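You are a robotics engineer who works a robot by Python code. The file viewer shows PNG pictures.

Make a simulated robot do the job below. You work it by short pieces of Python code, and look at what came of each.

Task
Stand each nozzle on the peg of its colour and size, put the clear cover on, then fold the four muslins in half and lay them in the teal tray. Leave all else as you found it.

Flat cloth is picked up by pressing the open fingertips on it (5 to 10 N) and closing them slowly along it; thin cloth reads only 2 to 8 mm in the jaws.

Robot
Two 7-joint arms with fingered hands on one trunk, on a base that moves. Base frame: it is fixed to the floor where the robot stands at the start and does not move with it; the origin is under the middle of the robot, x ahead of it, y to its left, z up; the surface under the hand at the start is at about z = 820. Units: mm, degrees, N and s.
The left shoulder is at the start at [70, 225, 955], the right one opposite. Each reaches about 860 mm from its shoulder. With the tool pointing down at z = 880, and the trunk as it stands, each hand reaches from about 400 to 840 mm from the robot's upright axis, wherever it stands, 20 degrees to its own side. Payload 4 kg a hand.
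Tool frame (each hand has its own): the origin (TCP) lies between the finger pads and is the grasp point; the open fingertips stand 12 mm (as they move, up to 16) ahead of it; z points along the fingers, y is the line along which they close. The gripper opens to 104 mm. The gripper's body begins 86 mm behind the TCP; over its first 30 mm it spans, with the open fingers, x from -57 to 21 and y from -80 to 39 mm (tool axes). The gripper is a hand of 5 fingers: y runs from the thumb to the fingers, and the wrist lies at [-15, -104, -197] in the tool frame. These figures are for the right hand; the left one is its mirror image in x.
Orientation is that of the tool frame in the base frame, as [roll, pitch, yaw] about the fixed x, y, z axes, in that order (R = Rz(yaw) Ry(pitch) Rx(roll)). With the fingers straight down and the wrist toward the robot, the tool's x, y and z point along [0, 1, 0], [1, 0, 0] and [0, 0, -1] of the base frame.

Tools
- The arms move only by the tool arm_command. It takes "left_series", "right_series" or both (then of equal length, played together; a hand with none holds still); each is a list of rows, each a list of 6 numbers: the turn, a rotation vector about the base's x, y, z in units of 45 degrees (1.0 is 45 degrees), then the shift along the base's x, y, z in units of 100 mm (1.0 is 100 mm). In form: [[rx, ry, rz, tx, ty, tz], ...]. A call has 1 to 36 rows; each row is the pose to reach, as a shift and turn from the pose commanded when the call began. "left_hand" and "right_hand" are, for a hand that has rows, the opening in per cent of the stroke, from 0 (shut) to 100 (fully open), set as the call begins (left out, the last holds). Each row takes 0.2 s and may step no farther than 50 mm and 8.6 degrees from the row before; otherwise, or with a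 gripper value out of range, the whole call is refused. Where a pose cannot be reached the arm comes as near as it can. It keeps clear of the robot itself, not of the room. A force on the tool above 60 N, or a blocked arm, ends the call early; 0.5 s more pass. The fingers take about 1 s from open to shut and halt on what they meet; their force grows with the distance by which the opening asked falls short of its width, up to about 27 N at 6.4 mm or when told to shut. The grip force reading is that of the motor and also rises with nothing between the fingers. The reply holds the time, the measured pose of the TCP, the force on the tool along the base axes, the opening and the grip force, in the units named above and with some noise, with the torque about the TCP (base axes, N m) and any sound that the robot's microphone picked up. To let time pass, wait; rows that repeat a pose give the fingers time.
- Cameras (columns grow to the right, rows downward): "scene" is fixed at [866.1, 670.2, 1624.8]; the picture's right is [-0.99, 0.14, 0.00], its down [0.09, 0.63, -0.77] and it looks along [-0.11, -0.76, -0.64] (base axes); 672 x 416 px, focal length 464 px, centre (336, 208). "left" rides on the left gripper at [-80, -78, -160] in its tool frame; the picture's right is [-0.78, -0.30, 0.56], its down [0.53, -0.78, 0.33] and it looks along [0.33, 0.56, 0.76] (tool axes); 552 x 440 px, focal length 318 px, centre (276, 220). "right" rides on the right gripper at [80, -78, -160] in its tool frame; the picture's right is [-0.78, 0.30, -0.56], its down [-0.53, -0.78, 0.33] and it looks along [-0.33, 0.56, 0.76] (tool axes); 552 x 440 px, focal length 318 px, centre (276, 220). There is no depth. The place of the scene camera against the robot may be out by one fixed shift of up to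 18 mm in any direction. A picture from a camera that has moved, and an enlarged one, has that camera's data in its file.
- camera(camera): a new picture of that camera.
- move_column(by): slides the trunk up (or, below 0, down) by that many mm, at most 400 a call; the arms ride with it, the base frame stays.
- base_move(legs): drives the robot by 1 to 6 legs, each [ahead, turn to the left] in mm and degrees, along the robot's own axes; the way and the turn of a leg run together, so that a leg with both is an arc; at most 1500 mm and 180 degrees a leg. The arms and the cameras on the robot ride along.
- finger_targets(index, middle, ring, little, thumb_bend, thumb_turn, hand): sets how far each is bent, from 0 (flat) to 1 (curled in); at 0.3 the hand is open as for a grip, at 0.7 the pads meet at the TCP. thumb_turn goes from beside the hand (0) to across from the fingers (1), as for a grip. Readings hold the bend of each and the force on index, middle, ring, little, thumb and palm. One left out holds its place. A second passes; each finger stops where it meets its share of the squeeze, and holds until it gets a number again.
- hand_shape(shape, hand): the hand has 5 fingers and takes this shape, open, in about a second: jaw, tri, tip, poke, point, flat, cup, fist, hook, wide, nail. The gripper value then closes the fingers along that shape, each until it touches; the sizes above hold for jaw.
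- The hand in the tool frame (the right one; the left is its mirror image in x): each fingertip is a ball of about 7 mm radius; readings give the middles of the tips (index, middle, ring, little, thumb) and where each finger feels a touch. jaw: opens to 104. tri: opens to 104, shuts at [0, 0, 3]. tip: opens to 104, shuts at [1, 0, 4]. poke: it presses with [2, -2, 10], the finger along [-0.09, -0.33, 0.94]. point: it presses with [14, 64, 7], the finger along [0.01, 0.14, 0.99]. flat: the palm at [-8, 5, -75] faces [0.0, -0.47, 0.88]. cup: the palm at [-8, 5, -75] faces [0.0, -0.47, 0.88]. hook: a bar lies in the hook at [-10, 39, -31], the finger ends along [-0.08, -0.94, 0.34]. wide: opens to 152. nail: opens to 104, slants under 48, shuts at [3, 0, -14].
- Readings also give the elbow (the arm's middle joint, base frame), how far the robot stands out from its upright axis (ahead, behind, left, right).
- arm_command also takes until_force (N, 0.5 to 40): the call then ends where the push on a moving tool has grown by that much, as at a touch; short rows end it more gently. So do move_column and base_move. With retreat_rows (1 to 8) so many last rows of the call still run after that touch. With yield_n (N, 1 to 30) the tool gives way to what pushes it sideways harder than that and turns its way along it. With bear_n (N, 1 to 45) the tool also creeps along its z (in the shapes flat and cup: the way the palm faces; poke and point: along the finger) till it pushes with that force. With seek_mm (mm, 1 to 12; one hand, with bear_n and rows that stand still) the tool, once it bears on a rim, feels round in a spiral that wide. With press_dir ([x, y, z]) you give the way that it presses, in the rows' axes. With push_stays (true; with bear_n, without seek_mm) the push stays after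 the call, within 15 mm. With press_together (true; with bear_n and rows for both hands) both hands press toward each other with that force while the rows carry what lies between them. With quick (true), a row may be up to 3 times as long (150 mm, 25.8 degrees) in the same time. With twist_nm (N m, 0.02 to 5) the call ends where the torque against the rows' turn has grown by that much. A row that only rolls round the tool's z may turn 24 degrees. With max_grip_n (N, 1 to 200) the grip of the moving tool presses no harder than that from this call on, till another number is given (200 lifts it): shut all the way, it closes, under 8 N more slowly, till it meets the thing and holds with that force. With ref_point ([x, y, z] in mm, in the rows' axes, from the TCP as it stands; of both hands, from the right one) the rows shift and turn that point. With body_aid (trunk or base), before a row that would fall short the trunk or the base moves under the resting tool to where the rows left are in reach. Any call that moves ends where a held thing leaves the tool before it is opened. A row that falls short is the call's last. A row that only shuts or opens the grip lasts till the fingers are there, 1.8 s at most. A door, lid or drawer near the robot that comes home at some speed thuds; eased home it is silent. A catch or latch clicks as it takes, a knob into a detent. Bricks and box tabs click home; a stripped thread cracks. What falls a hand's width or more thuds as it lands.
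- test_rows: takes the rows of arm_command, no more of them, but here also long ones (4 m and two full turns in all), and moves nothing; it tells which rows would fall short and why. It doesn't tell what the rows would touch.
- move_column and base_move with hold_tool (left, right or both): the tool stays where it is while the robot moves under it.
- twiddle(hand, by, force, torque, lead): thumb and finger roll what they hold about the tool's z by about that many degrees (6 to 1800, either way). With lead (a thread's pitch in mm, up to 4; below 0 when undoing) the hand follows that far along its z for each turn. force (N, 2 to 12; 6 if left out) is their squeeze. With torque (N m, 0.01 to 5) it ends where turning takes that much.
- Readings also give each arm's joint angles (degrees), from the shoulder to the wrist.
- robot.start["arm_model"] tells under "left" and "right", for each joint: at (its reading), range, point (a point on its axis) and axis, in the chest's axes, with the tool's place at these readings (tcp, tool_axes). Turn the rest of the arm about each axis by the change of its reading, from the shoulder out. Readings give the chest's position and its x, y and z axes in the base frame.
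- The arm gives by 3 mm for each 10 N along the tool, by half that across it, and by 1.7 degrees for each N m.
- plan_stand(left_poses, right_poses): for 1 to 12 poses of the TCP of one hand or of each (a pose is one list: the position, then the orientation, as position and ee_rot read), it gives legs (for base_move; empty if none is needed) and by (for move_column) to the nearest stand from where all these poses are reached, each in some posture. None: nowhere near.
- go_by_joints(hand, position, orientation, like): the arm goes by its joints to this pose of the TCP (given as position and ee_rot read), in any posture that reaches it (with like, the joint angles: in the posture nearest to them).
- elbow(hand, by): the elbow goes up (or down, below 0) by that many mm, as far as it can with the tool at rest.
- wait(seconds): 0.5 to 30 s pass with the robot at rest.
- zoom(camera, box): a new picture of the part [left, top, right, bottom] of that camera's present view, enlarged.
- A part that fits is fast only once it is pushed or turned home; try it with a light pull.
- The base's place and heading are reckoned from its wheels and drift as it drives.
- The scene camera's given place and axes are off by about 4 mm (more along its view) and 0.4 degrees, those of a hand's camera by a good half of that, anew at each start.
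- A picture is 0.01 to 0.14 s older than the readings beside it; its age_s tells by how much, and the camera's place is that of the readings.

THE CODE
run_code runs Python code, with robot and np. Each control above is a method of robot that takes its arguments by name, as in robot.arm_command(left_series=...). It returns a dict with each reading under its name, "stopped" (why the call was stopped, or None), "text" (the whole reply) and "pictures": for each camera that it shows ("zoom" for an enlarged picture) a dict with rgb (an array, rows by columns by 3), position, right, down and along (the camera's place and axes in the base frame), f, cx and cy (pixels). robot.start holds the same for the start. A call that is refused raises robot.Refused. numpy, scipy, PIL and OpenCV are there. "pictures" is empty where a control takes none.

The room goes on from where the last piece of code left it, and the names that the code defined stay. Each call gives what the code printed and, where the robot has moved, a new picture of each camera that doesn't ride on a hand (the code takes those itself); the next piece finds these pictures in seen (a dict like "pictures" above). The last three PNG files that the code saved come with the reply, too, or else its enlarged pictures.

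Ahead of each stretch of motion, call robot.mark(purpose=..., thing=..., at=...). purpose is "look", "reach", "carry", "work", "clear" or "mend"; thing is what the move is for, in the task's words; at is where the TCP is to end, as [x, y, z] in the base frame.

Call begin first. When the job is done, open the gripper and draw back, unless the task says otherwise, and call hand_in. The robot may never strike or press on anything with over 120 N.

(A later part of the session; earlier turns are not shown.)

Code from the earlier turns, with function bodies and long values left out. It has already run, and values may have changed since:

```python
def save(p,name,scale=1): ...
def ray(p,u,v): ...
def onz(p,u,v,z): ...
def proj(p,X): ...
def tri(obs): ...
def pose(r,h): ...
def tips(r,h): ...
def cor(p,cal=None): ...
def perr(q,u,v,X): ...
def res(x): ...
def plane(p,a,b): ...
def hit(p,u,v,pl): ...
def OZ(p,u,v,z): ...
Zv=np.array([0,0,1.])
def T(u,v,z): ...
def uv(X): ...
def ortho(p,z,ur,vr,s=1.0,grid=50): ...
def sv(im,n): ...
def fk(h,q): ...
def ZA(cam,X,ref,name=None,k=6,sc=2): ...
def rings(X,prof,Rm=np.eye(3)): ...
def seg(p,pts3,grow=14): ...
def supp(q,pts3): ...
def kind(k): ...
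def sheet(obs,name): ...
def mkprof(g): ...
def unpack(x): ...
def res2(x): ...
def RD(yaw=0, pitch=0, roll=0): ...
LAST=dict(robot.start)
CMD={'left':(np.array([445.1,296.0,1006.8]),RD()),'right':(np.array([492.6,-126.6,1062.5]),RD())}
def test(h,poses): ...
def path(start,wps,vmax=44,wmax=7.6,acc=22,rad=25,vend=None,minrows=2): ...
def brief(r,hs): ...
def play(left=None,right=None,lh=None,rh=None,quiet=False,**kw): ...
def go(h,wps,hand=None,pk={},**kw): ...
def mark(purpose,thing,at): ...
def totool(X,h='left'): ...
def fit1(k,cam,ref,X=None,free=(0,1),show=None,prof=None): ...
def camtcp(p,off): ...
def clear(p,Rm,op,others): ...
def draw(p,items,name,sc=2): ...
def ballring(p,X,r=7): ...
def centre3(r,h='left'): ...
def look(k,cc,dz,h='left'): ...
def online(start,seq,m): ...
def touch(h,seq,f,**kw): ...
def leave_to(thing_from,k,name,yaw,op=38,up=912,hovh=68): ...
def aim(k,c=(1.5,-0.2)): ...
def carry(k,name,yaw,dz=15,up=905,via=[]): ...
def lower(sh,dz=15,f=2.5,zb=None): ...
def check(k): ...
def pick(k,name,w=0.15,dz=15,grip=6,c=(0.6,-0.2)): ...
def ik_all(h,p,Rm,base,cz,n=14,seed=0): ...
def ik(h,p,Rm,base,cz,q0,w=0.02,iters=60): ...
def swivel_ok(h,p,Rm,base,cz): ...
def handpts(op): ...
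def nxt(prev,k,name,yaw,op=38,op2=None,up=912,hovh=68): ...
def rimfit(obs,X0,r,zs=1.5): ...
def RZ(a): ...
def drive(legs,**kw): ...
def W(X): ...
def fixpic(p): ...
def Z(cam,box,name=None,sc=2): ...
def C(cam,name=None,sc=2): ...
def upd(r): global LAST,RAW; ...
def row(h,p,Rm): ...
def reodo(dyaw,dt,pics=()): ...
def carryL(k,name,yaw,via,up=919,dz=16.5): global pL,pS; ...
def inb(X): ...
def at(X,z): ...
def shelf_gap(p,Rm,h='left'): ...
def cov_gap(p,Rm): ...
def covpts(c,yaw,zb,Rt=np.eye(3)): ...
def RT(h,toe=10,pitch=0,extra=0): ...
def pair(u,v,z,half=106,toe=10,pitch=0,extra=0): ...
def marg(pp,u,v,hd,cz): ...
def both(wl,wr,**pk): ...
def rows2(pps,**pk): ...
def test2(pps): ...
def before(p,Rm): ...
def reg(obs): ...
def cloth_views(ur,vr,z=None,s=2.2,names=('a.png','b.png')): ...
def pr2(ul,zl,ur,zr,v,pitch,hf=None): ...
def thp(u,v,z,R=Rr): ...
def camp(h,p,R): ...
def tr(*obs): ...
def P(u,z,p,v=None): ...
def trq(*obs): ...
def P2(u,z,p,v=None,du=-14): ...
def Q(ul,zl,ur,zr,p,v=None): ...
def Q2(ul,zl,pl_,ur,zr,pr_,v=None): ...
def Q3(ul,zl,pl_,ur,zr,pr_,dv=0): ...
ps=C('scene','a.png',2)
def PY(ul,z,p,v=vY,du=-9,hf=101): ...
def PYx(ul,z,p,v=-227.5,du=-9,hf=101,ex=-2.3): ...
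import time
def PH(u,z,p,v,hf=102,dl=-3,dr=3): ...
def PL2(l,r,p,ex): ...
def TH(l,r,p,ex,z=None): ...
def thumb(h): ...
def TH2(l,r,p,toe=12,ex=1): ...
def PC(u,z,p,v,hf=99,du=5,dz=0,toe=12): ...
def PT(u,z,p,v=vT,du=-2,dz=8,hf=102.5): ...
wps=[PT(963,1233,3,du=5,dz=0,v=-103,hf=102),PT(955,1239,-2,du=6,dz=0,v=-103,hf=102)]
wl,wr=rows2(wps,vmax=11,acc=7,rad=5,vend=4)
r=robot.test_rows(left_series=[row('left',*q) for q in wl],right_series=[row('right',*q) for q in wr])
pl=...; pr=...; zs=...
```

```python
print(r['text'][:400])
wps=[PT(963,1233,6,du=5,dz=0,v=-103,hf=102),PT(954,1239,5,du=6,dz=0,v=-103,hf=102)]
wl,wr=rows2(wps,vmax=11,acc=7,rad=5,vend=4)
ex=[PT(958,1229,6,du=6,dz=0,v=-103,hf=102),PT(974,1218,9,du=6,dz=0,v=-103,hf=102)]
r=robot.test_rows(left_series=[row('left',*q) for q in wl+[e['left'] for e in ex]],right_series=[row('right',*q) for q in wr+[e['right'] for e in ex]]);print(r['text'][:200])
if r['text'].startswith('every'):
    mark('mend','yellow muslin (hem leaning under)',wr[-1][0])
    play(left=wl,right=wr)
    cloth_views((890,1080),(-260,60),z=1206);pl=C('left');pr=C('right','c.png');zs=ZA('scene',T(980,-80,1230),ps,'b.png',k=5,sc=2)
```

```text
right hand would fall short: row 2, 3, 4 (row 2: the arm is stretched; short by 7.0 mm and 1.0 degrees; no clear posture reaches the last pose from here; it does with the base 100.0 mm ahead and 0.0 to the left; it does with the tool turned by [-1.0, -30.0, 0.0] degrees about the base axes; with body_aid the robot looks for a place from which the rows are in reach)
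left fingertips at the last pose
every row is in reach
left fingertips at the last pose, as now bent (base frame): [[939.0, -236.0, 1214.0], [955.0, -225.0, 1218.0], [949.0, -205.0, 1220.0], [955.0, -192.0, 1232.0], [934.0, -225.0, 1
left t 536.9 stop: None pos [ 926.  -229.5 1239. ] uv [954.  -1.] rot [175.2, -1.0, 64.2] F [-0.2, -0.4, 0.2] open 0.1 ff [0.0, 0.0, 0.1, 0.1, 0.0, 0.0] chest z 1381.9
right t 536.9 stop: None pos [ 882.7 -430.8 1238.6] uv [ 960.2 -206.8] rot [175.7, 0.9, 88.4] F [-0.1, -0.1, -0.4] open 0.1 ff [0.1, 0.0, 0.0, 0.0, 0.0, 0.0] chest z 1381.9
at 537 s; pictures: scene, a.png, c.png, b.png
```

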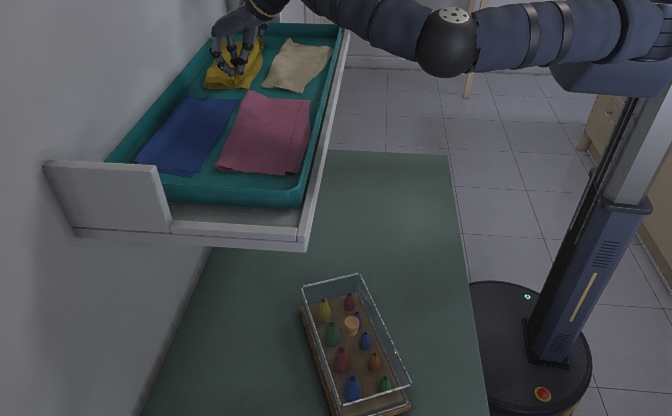

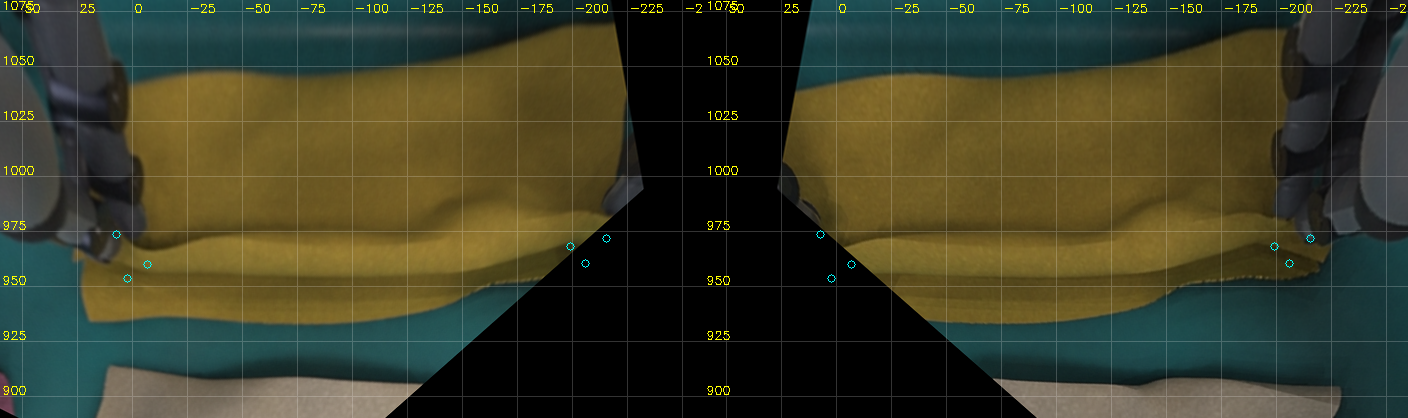

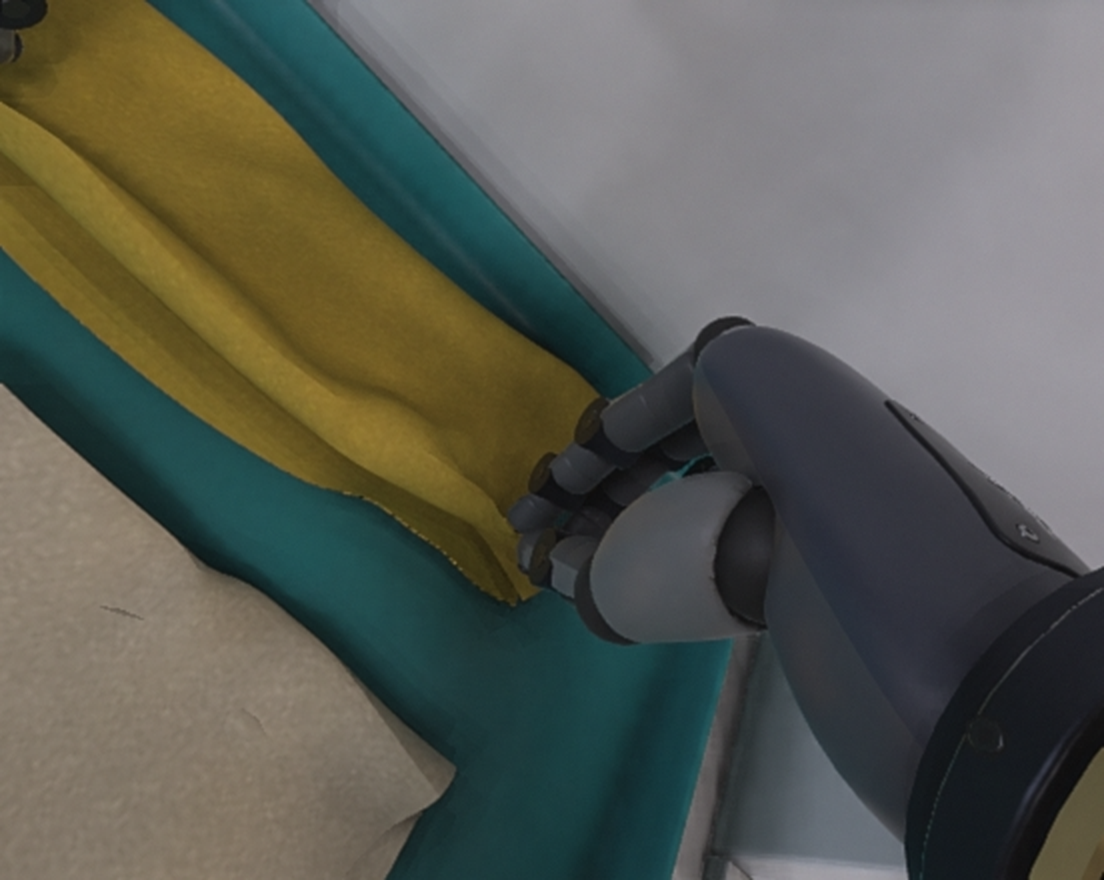

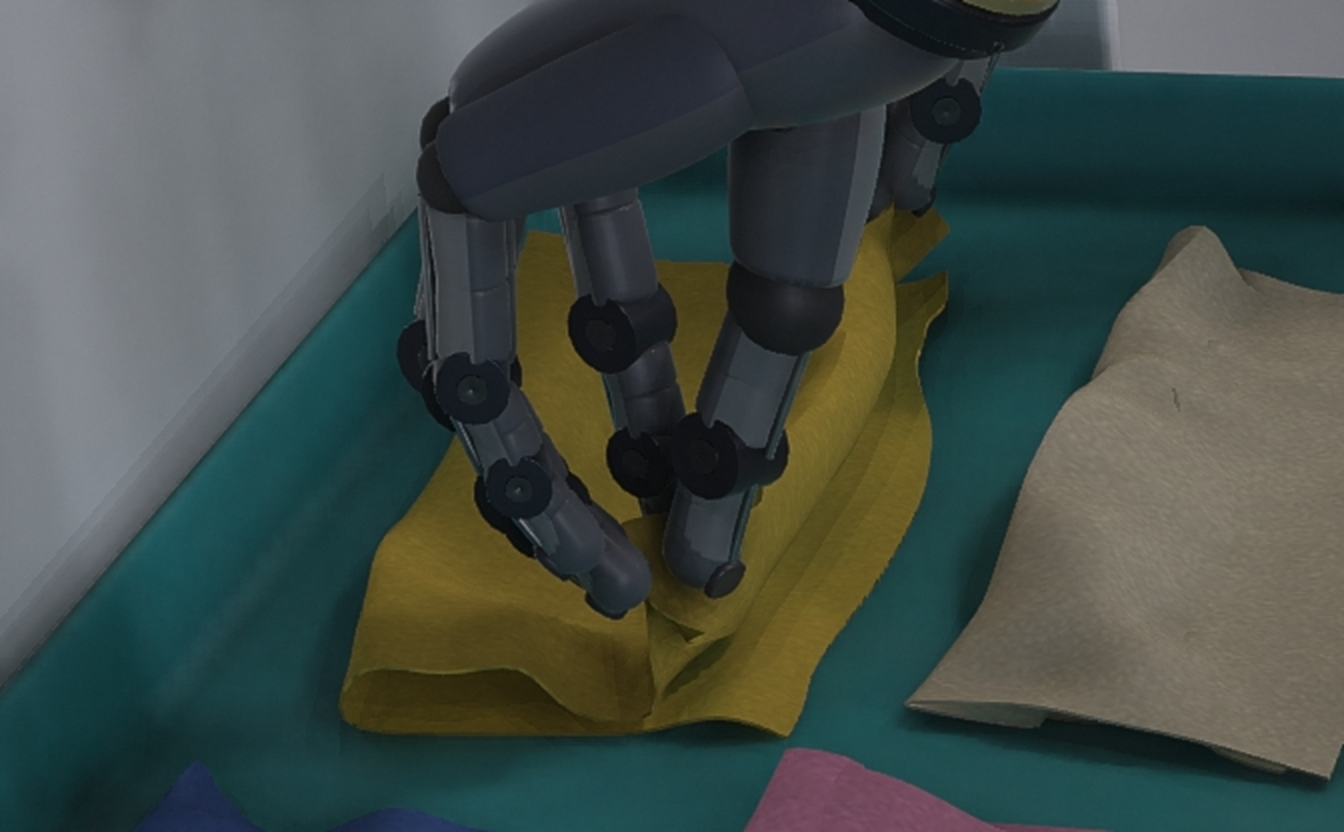

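```python
wps=[PT(954,1229,6,du=6,dz=0,v=-103,hf=102),PT(963,1223,8,du=6,dz=0,v=-103,hf=102),PT(977,1219,10,du=5,dz=0,v=-103,hf=102)]
wl,wr=rows2(wps,vmax=8,acc=6,rad=4,vend=4)
r=robot.test_rows(left_series=[row('left',*q) for q in wl],right_series=[row('right',*q) for q in wr]);print(r['text'][:100])
if r['text'].startswith('every'):
    mark('work','yellow muslin (fold)',wr[-1][0])
    play(left=wl,right=wr)
    cloth_views((890,1080),(-260,60),z=1206);pl=C('left');pr=C('right','c.png');zs=ZA('scene',T(980,-80,1230),ps,'b.png',k=5,sc=2)
```

```text
every row is in reach
left fingertips at the last pose, as now bent (base frame): [[942.0, -237.0, 1
left t 538.6 stop: None pos [ 947.2 -234.  1218.8] uv [975.7  -0.3] rot [170.2, -2.3, 64.6] F [-0.1, -0.3, 1.1] open 0.1 ff [0.0, 0.0, 0.1, 0.0, 0.0, 0.0] chest z 1380.6
right t 538.6 stop: None pos [ 903.2 -433.5 1220.3] uv [ 980.7 -204.5] rot [170.8, 2.1, 88.5] F [0.2, 0.2, -0.1] open 0.1 ff [0.0, 0.0, 0.0, 0.0, 0.0, 0.1] chest z 1380.6
at 539 s; pictures: scene, a.png, c.png, b.png
```

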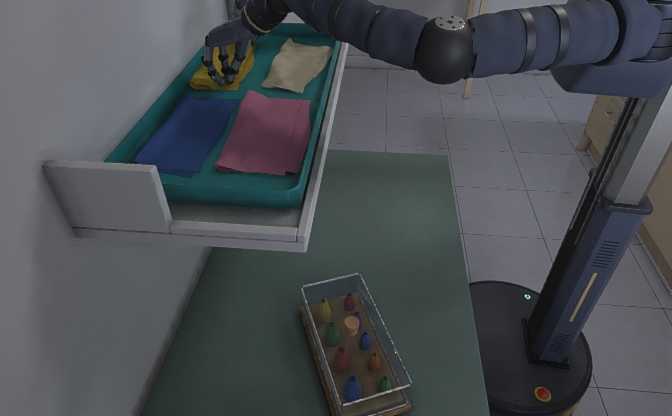

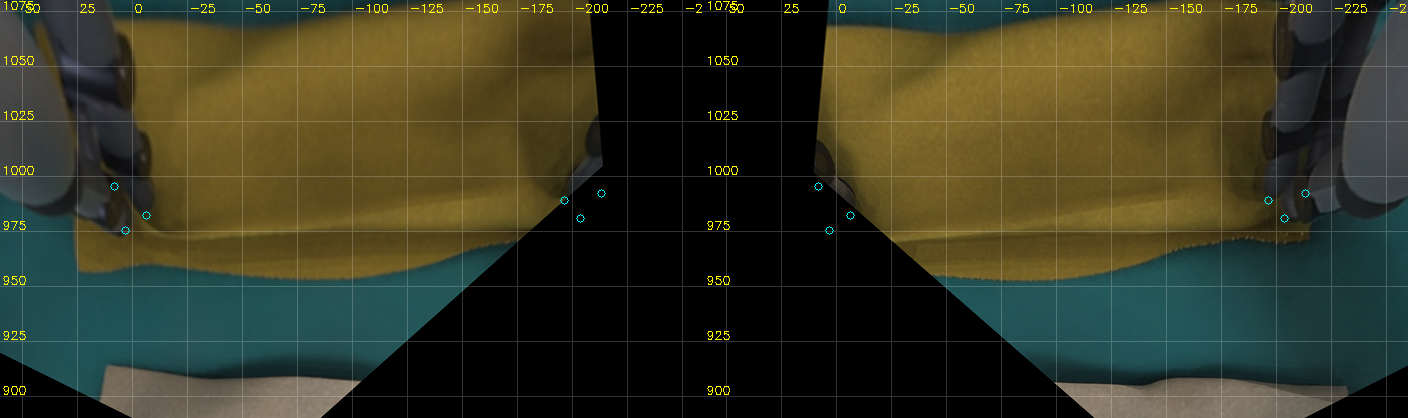

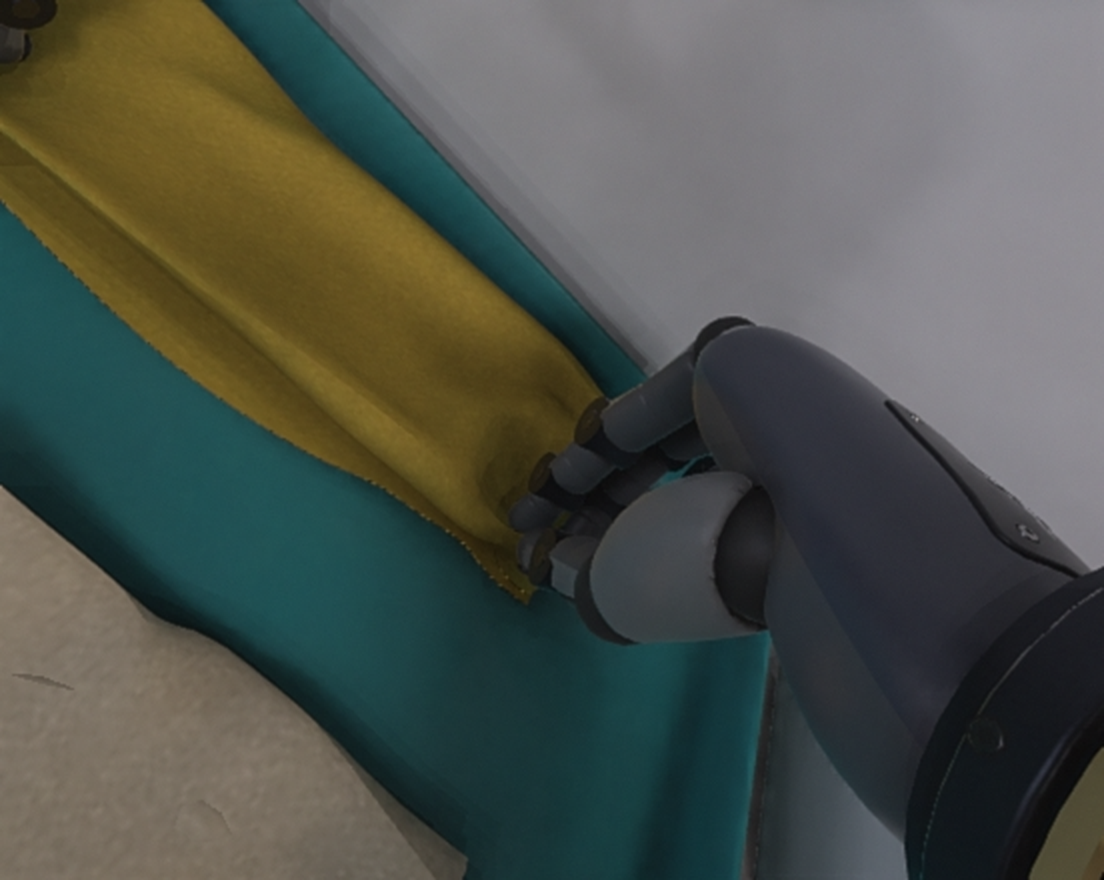

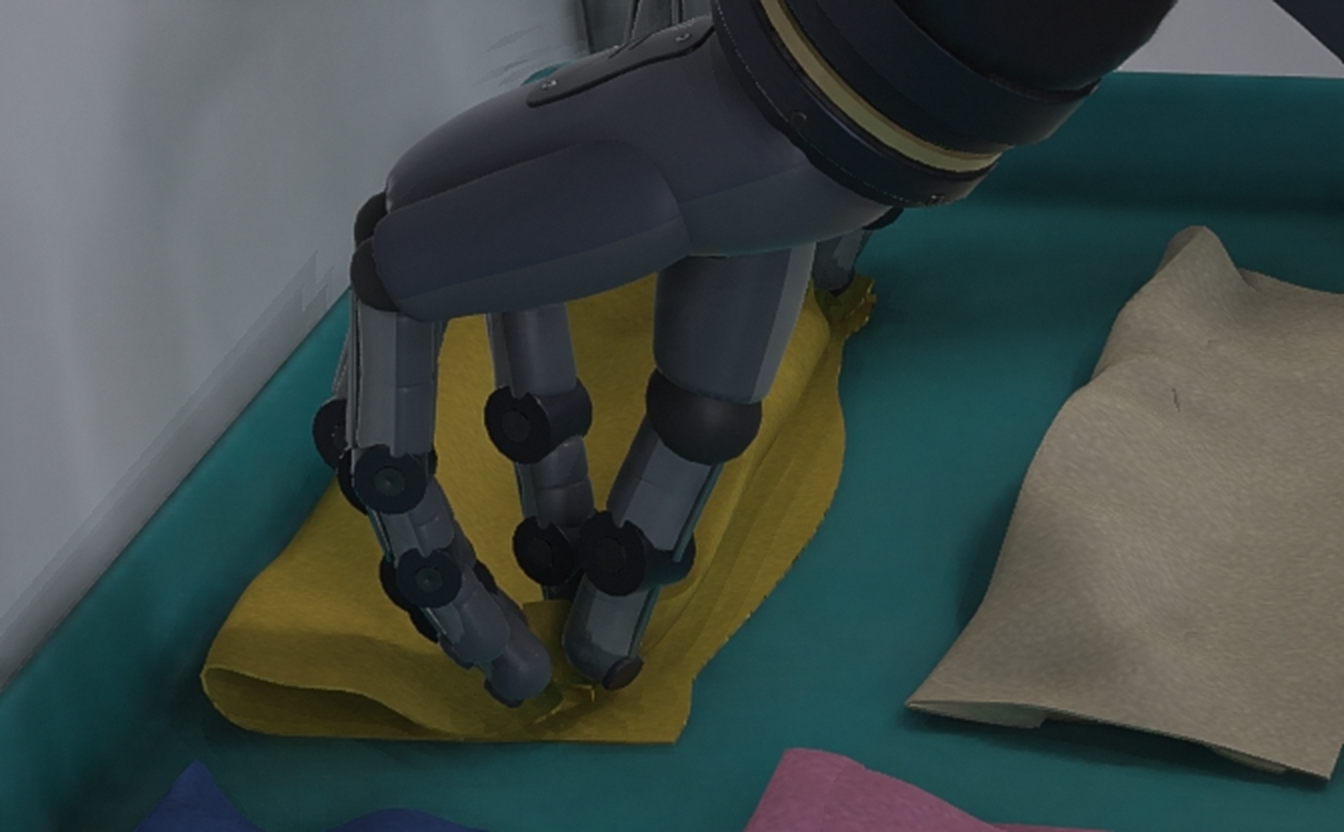

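```python
wps=[PT(950,1219,7,du=3,dz=0,v=-103,hf=102),PT(955,1233,7,du=3,dz=0,v=-103,hf=102)]
wl,wr=rows2(wps,vmax=9,acc=6,rad=3,vend=5)
r=robot.test_rows(left_series=[row('left',*q) for q in wl],right_series=[row('right',*q) for q in wr]);print(r['text'][:100])
if r['text'].startswith('every'):
    mark('carry','yellow muslin',wr[-1][0])
    play(left=wl,right=wr)
    cloth_views((890,1080),(-260,60),z=1206);pl=C('left');pr=C('right','c.png');zs=ZA('scene',T(980,-80,1230),ps,'b.png',k=5,sc=2)
```

```text
every row is in reach
left fingertips at the last pose, as now bent (base frame): [[921.0, -232.0, 1
left t 540.2 stop: None pos [ 927.5 -228.8 1233.1] uv [955.3   0. ] rot [173.5, -1.6, 64.5] F [-0.2, -0.1, 0.3] open 0.1 ff [0.1, 0.0, 0.0, 0.0, 0.0, 0.1] chest z 1380.6
right t 540.2 stop: None pos [ 879.  -429.8 1234.2] uv [ 956.4 -206.7] rot [173.7, 1.7, 88.5] F [0.5, -1.0, -0.4] open 0.1 ff [0.0, 0.1, 0.0, 0.0, 0.0, 0.0] chest z 1380.6
at 540 s; pictures: scene, a.png, c.png, b.png
```

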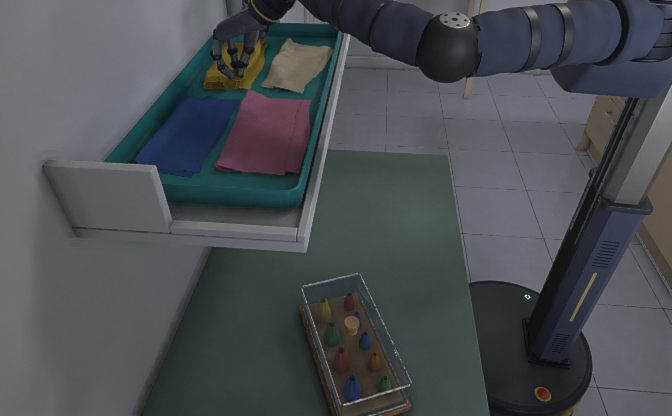

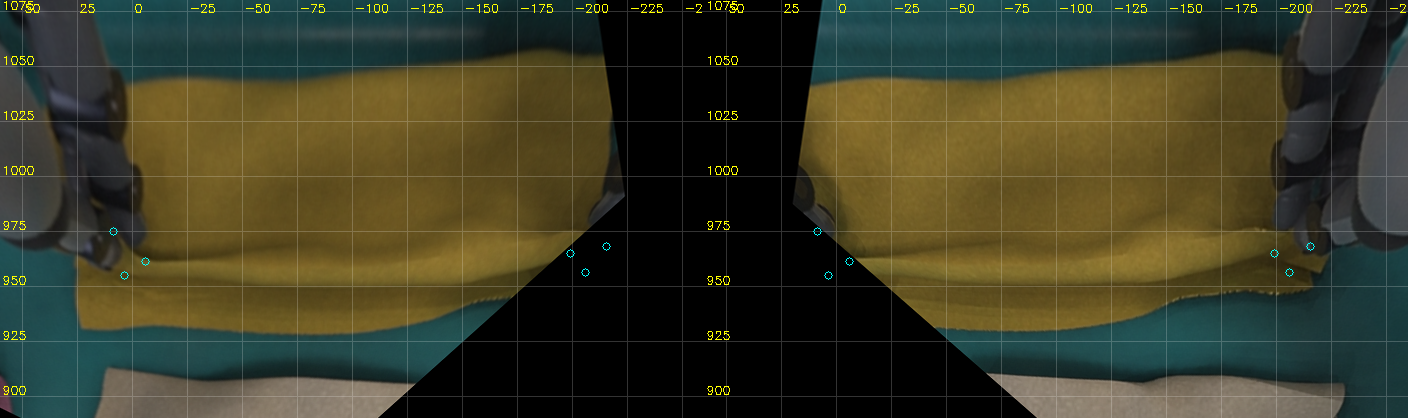

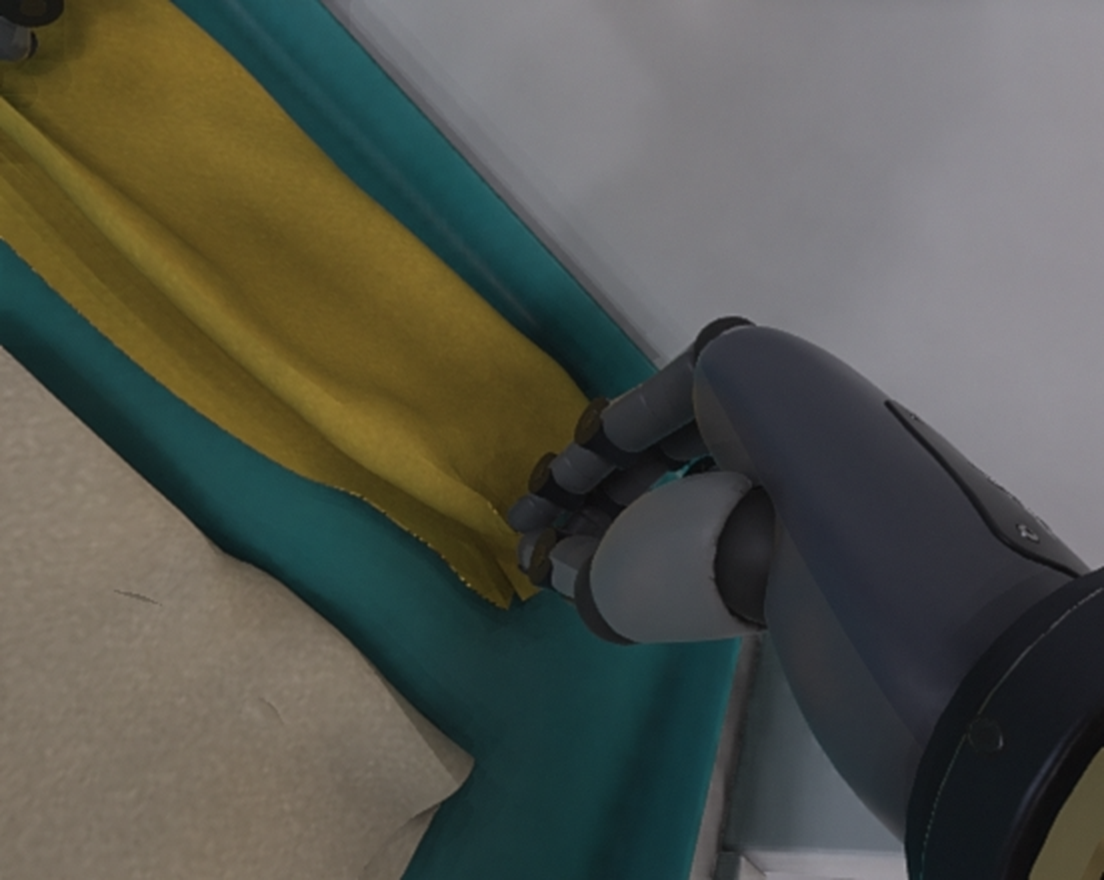

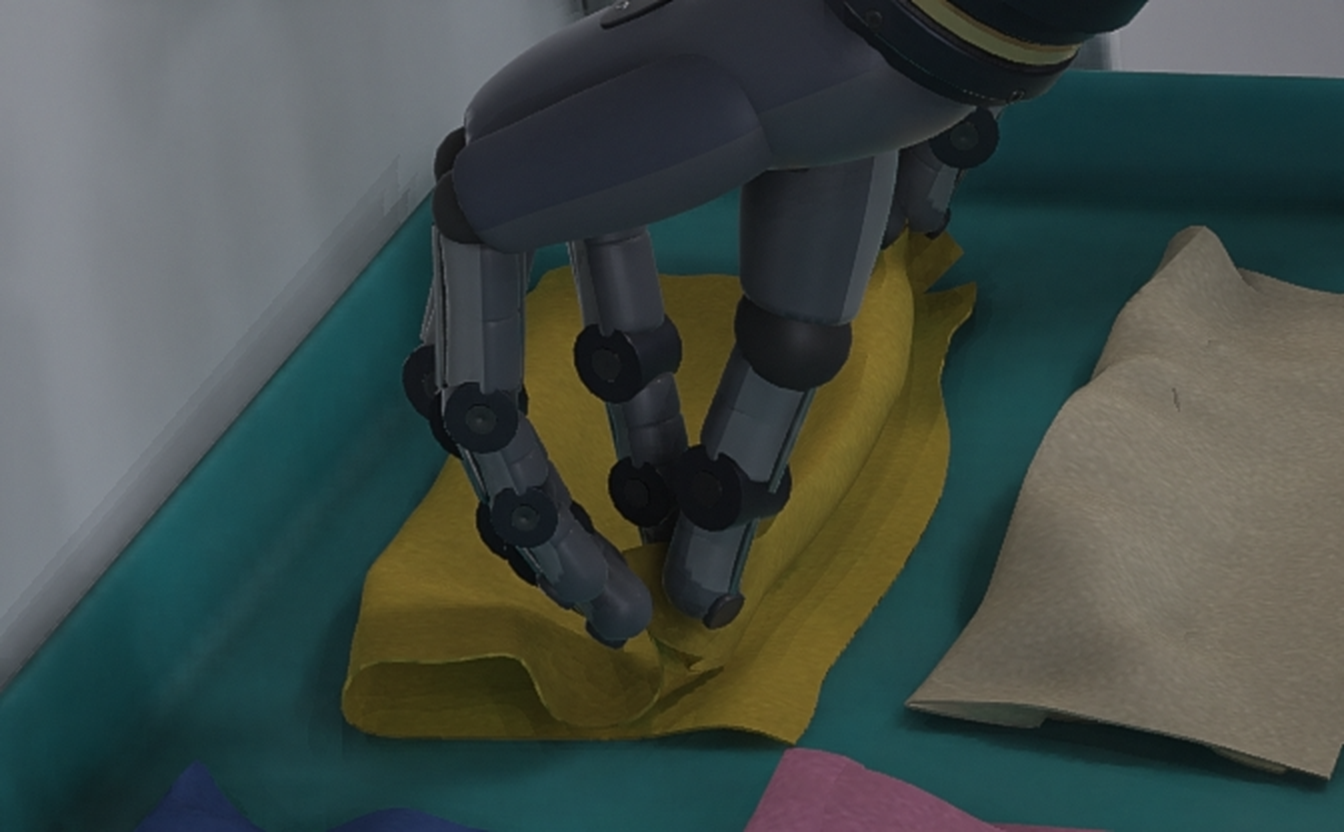

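```python
wps=[PT(959,1239,7,du=2,dz=0,v=-103,hf=102),PT(967,1238,8,du=1,dz=0,v=-103,hf=102)]
wl,wr=rows2(wps,vmax=8,acc=6,rad=3,vend=5)
mark('work','yellow muslin (fold)',wr[-1][0])
play(left=wl,right=wr,quiet=True)
cloth_views((890,1080),(-260,60),z=1206,names=('c.png',))
mark('clear','yellow muslin',wr[-1][0]+Zv*50)
play(left=[CMD['left']]*3,right=[CMD['right']]*3,lh=55,rh=55,max_grip_n=200)
for h in ('left','right'): print(uv(tips(LAST,h)).round(0).tolist())
time.sleep(0.5)
cloth_views((890,1080),(-260,60),z=1206);zs=ZA('scene',T(980,-80,1230),ps,'b.png',k=5,sc=2)
```

```text
left t 543.1 stop: None pos [ 938.2 -231.3 1238.4] uv [966.3   0.2] rot [172.5, -1.9, 64.4] F [0.0, -1.3, -0.4] open 57.0 ff [0.0, 0.0, 0.0, 0.1, 0.1, 0.0] chest z 1380.6
right t 543.1 stop: None pos [ 889.7 -431.2 1237.8] uv [ 967.1 -205.5] rot [173.1, 1.8, 88.4] F [-0.3, 1.0, -0.1] open 55.8 ff [0.0, 0.0, 0.1, 0.0, 0.0, 0.0] chest z 1380.6
[[1000.0, -12.0, 1238.0], [1004.0, 3.0, 1239.0], [1007.0, 20.0, 1244.0], [1010.0, 34.0, 1257.0], [931.0, 8.0, 1230.0]]
[[1000.0, -193.0, 1238.0], [1003.0, -209.0, 1239.0], [1007.0, -225.0, 1243.0], [1011.0, -238.0, 1256.0], [932.0, -213.0, 1230.0]]
at 543 s; pictures: scene, c.png, a.png, b.png
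```

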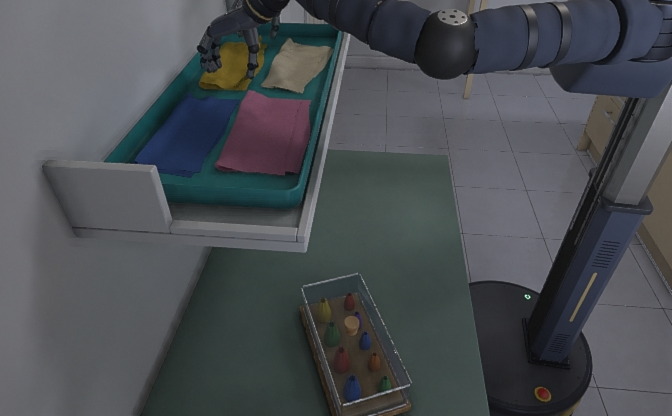

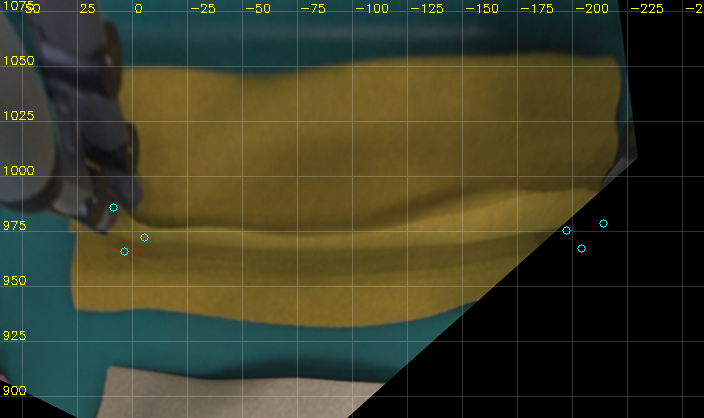

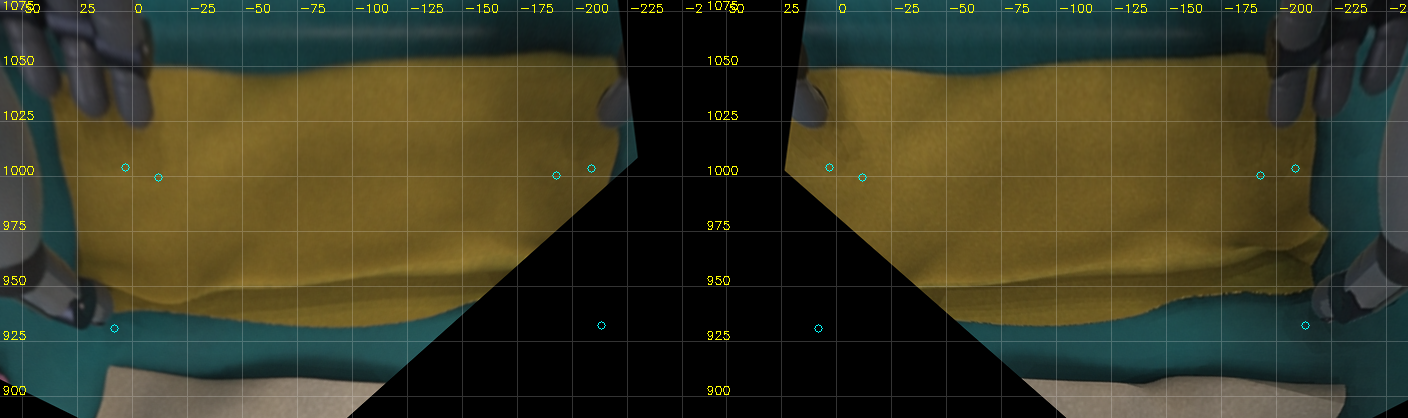

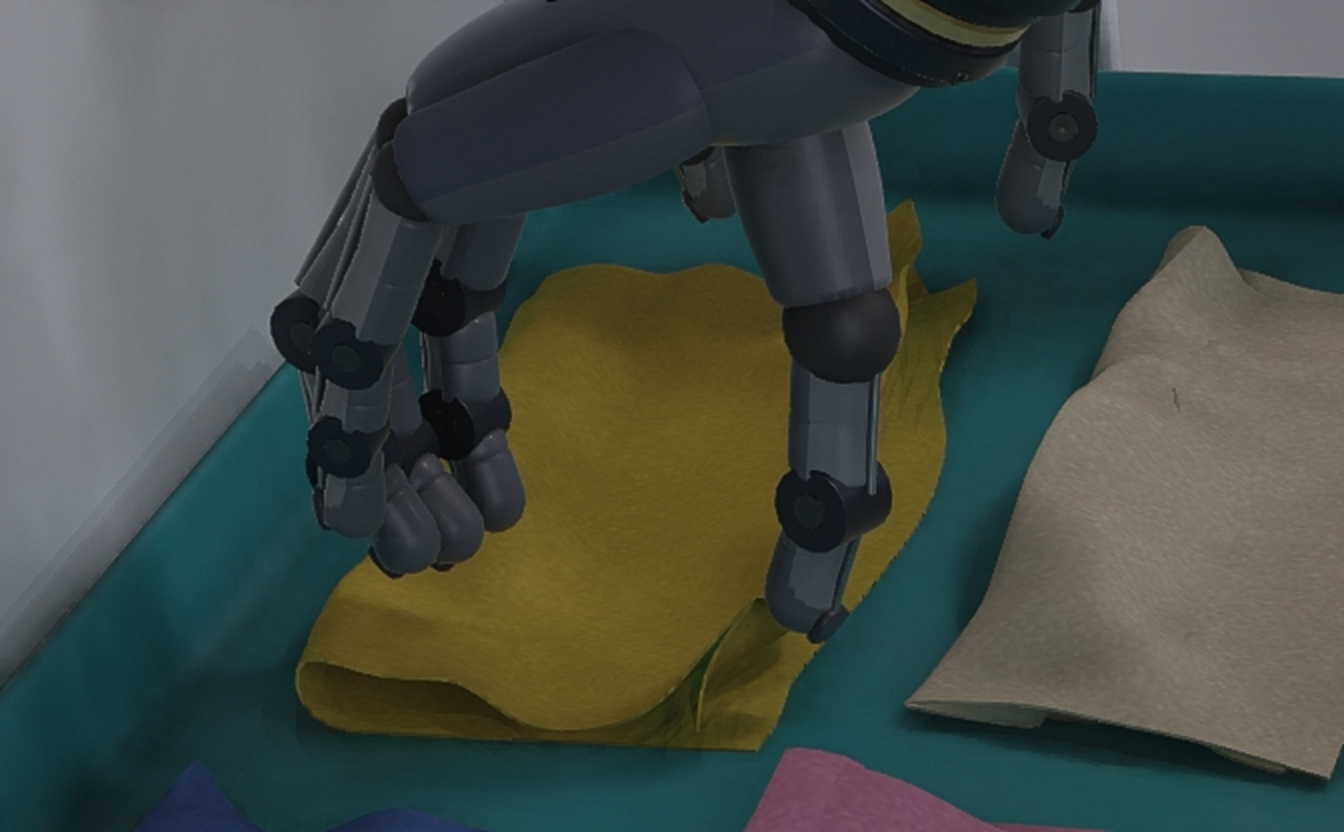

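```python
import inspect
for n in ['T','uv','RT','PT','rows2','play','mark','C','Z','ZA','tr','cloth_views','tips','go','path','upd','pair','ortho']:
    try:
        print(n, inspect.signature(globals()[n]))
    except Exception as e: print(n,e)
Z('scene',[100,0,370,210],'tray.png') if False else None
a=Z('scene',[100,0,370,210],'tray')
pl=C('left','l'); pr=C('right','r')
```

```text
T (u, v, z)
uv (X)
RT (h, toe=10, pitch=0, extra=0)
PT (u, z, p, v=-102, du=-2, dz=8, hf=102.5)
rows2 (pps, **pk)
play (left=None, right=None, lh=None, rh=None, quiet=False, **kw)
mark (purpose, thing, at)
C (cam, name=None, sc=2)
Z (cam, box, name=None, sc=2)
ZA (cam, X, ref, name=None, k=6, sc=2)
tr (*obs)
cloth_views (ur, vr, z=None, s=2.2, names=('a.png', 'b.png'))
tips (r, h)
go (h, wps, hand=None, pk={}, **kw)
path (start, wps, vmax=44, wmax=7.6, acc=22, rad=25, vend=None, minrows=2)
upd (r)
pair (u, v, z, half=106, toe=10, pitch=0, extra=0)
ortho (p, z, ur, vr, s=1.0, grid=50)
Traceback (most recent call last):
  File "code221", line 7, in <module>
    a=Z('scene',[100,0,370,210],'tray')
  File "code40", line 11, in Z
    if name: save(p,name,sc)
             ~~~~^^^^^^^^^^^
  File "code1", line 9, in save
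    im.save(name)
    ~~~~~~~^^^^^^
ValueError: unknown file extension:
at 543 s; pictures: 1072_zoom.png
```

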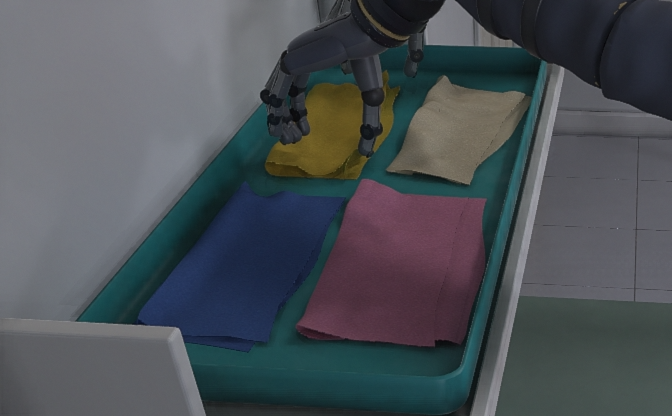

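```python
a=Z('scene',[195,20,285,100],'y.png')
pl=C('left','l.png'); pr=C('right','r.png')
```

```text
at 543 s; pictures: y.png, l.png, r.png
```

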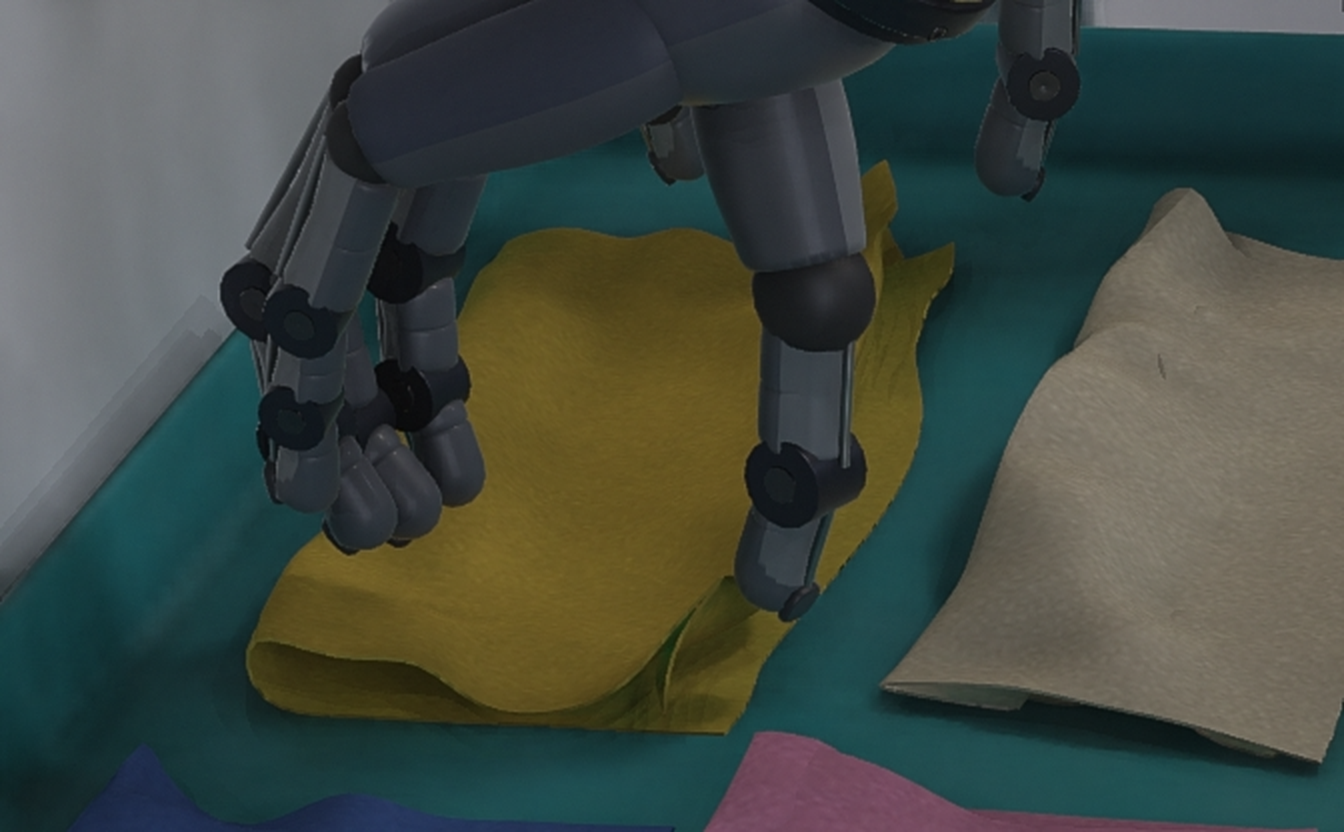

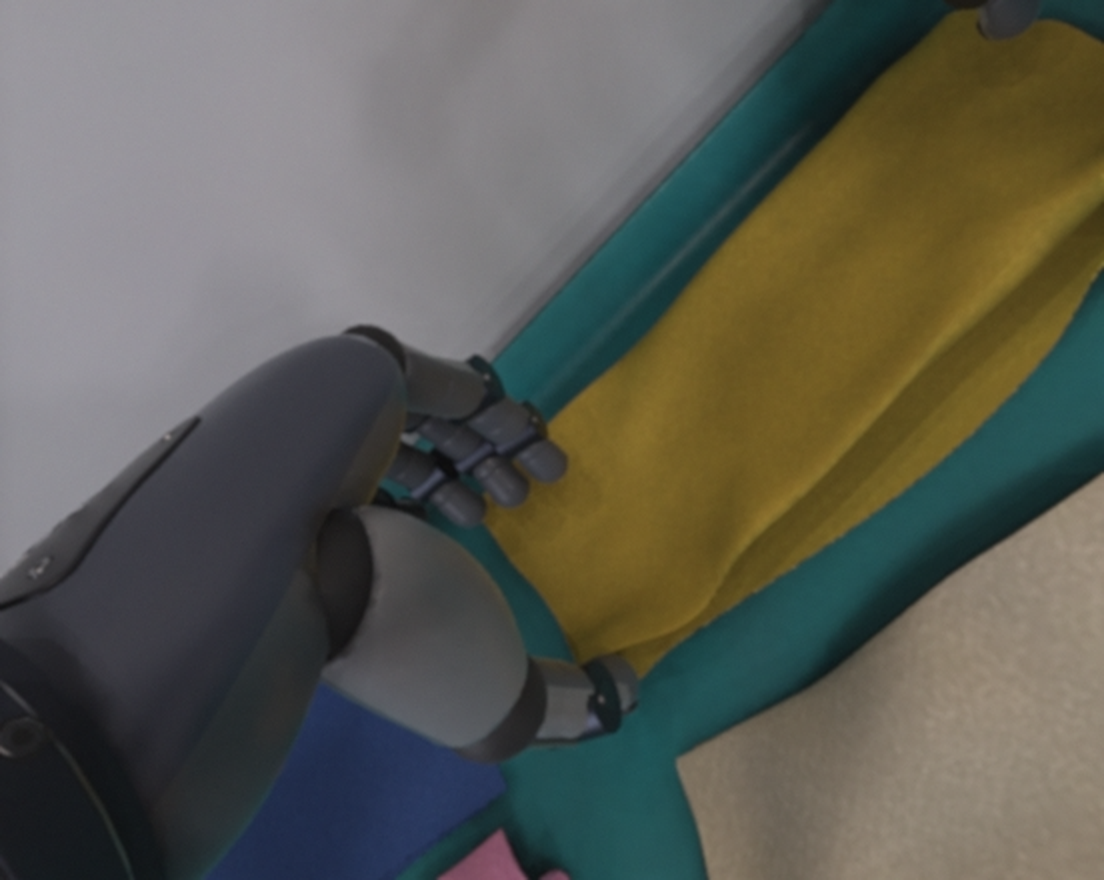

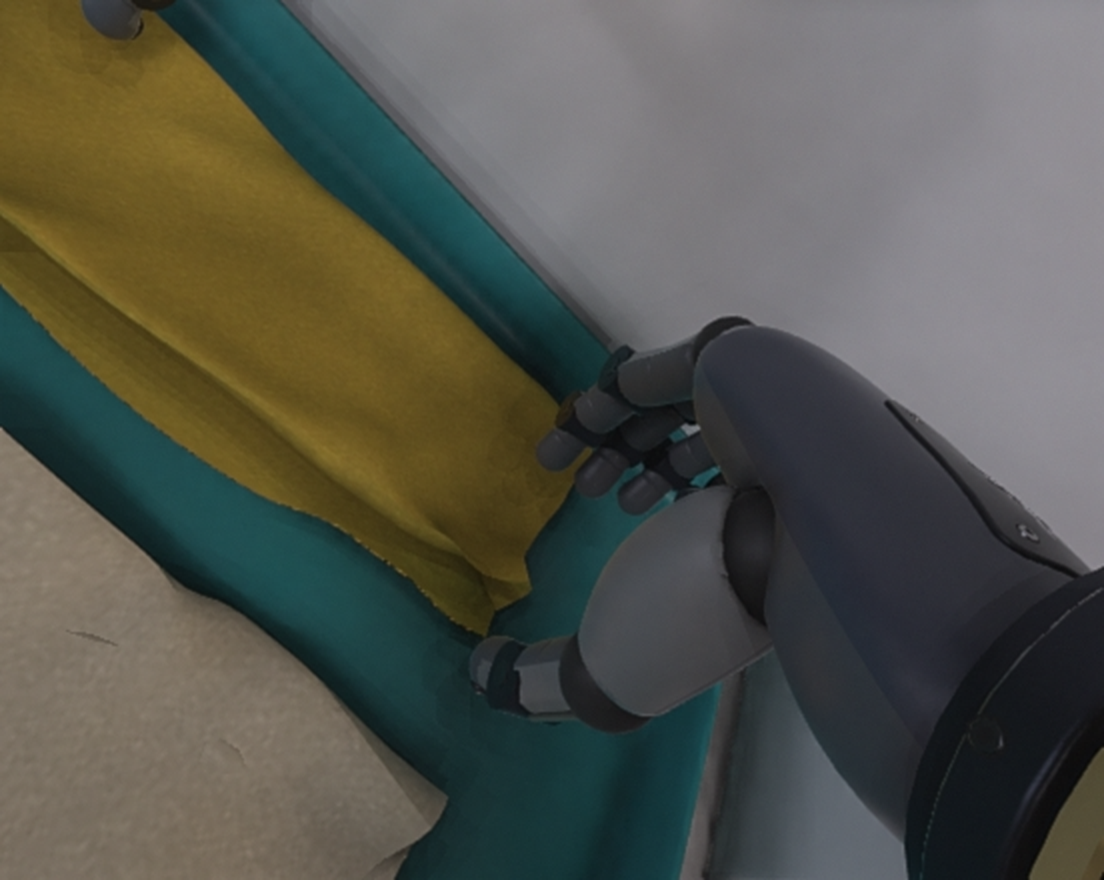

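```python
print({h:(np.round(uv(CMD[h][0]),1)) for h in CMD} if isinstance(CMD,dict) else CMD)
print(LAST['text'])
```

```text
{'left': array([ 967.,   -1., 1238.]), 'right': array([ 968., -205., 1238.])}
clock: 543.1
left_position: [927.8, -226.8, 1238.4]
left_ee_rot: [172.5, -1.9, 64.4]
left_ft_force: [0.0, -1.3, -0.4]
left_mean force: [-0.01, 0.03, 0.06]
left_ft_torque: [-0.01, -0.01, -0.02]
left_opening: 57.0
left_grip_force: 0.0
left_shape: jaw
left_bend: [0.48, 0.48, 0.48, 0.48, 0.48, 1.0]
left_finger forces: [0.0, 0.0, 0.0, 0.1, 0.1, 0.0]
left_fingertips: [[-5.4, 34.8, 4.4], [10.6, 36.1, 4.1], [27.7, 36.0, 0.0], [42.7, 37.9, -12.5], [0.2, -37.2, 3.6]]
left_joint angles: [87.3, 26.8, -76.0, 58.3, 60.2, -59.6, 27.4]
left_elbow: [602.5, 56.1, 1373.2]
right_position: [879.3, -426.7, 1237.8]
right_ee_rot: [173.1, 1.8, 88.4]
right_ft_force: [-0.3, 1.0, -0.1]
right_mean force: [0.2, -0.05, 0.17]
right_ft_torque: [0.0, 0.02, -0.03]
right_opening: 55.8
right_grip_force: 0.1
right_shape: jaw
right_bend: [0.48, 0.48, 0.48, 0.48, 0.48, 1.0]
right_finger forces: [0.0, 0.0, 0.1, 0.0, 0.0, 0.0]
right_fingertips: [[5.2, 35.0, 3.7], [-10.8, 34.5, 3.5], [-27.6, 35.5, 0.0], [-42.1, 38.1, -11.9], [0.1, -36.7, 3.4]]
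right_joint angles: [91.3, -1.5, -80.1, 29.0, 69.6, -53.5, 15.4]
right_elbow: [442.8, -470.6, 1390.9]
left joints allow a turn about the tool's z of: [50.0, -70.0]
right joints allow a turn about the tool's z of: [30.0, -10.0]
trunk travel left (down, up): [-876.0, 64.0]
robot x, y, heading: [131.6, -155.2, -19.1]
stands out: [861.0, 270.0, 431.0, 308.0]
chest position: [131.9, -156.9, 1380.6]
chest axes: [[0.9445, -0.3284, -0.0002], [0.3284, 0.9445, -0.0001], [0.0003, 0.0, 1.0]]
at 543 s; pictures: none, as the robot has not moved
```

```python
a=Z('scene',[140,20,330,190],'t.png')
b=Z('scene',[205,85,315,180],'p.png')
o=ortho(a,1208,(760,1080),(-290,400),s=1.8)
sv(o,'o.png')
```

```text
at 543 s; pictures: t.png, p.png, o.png
```

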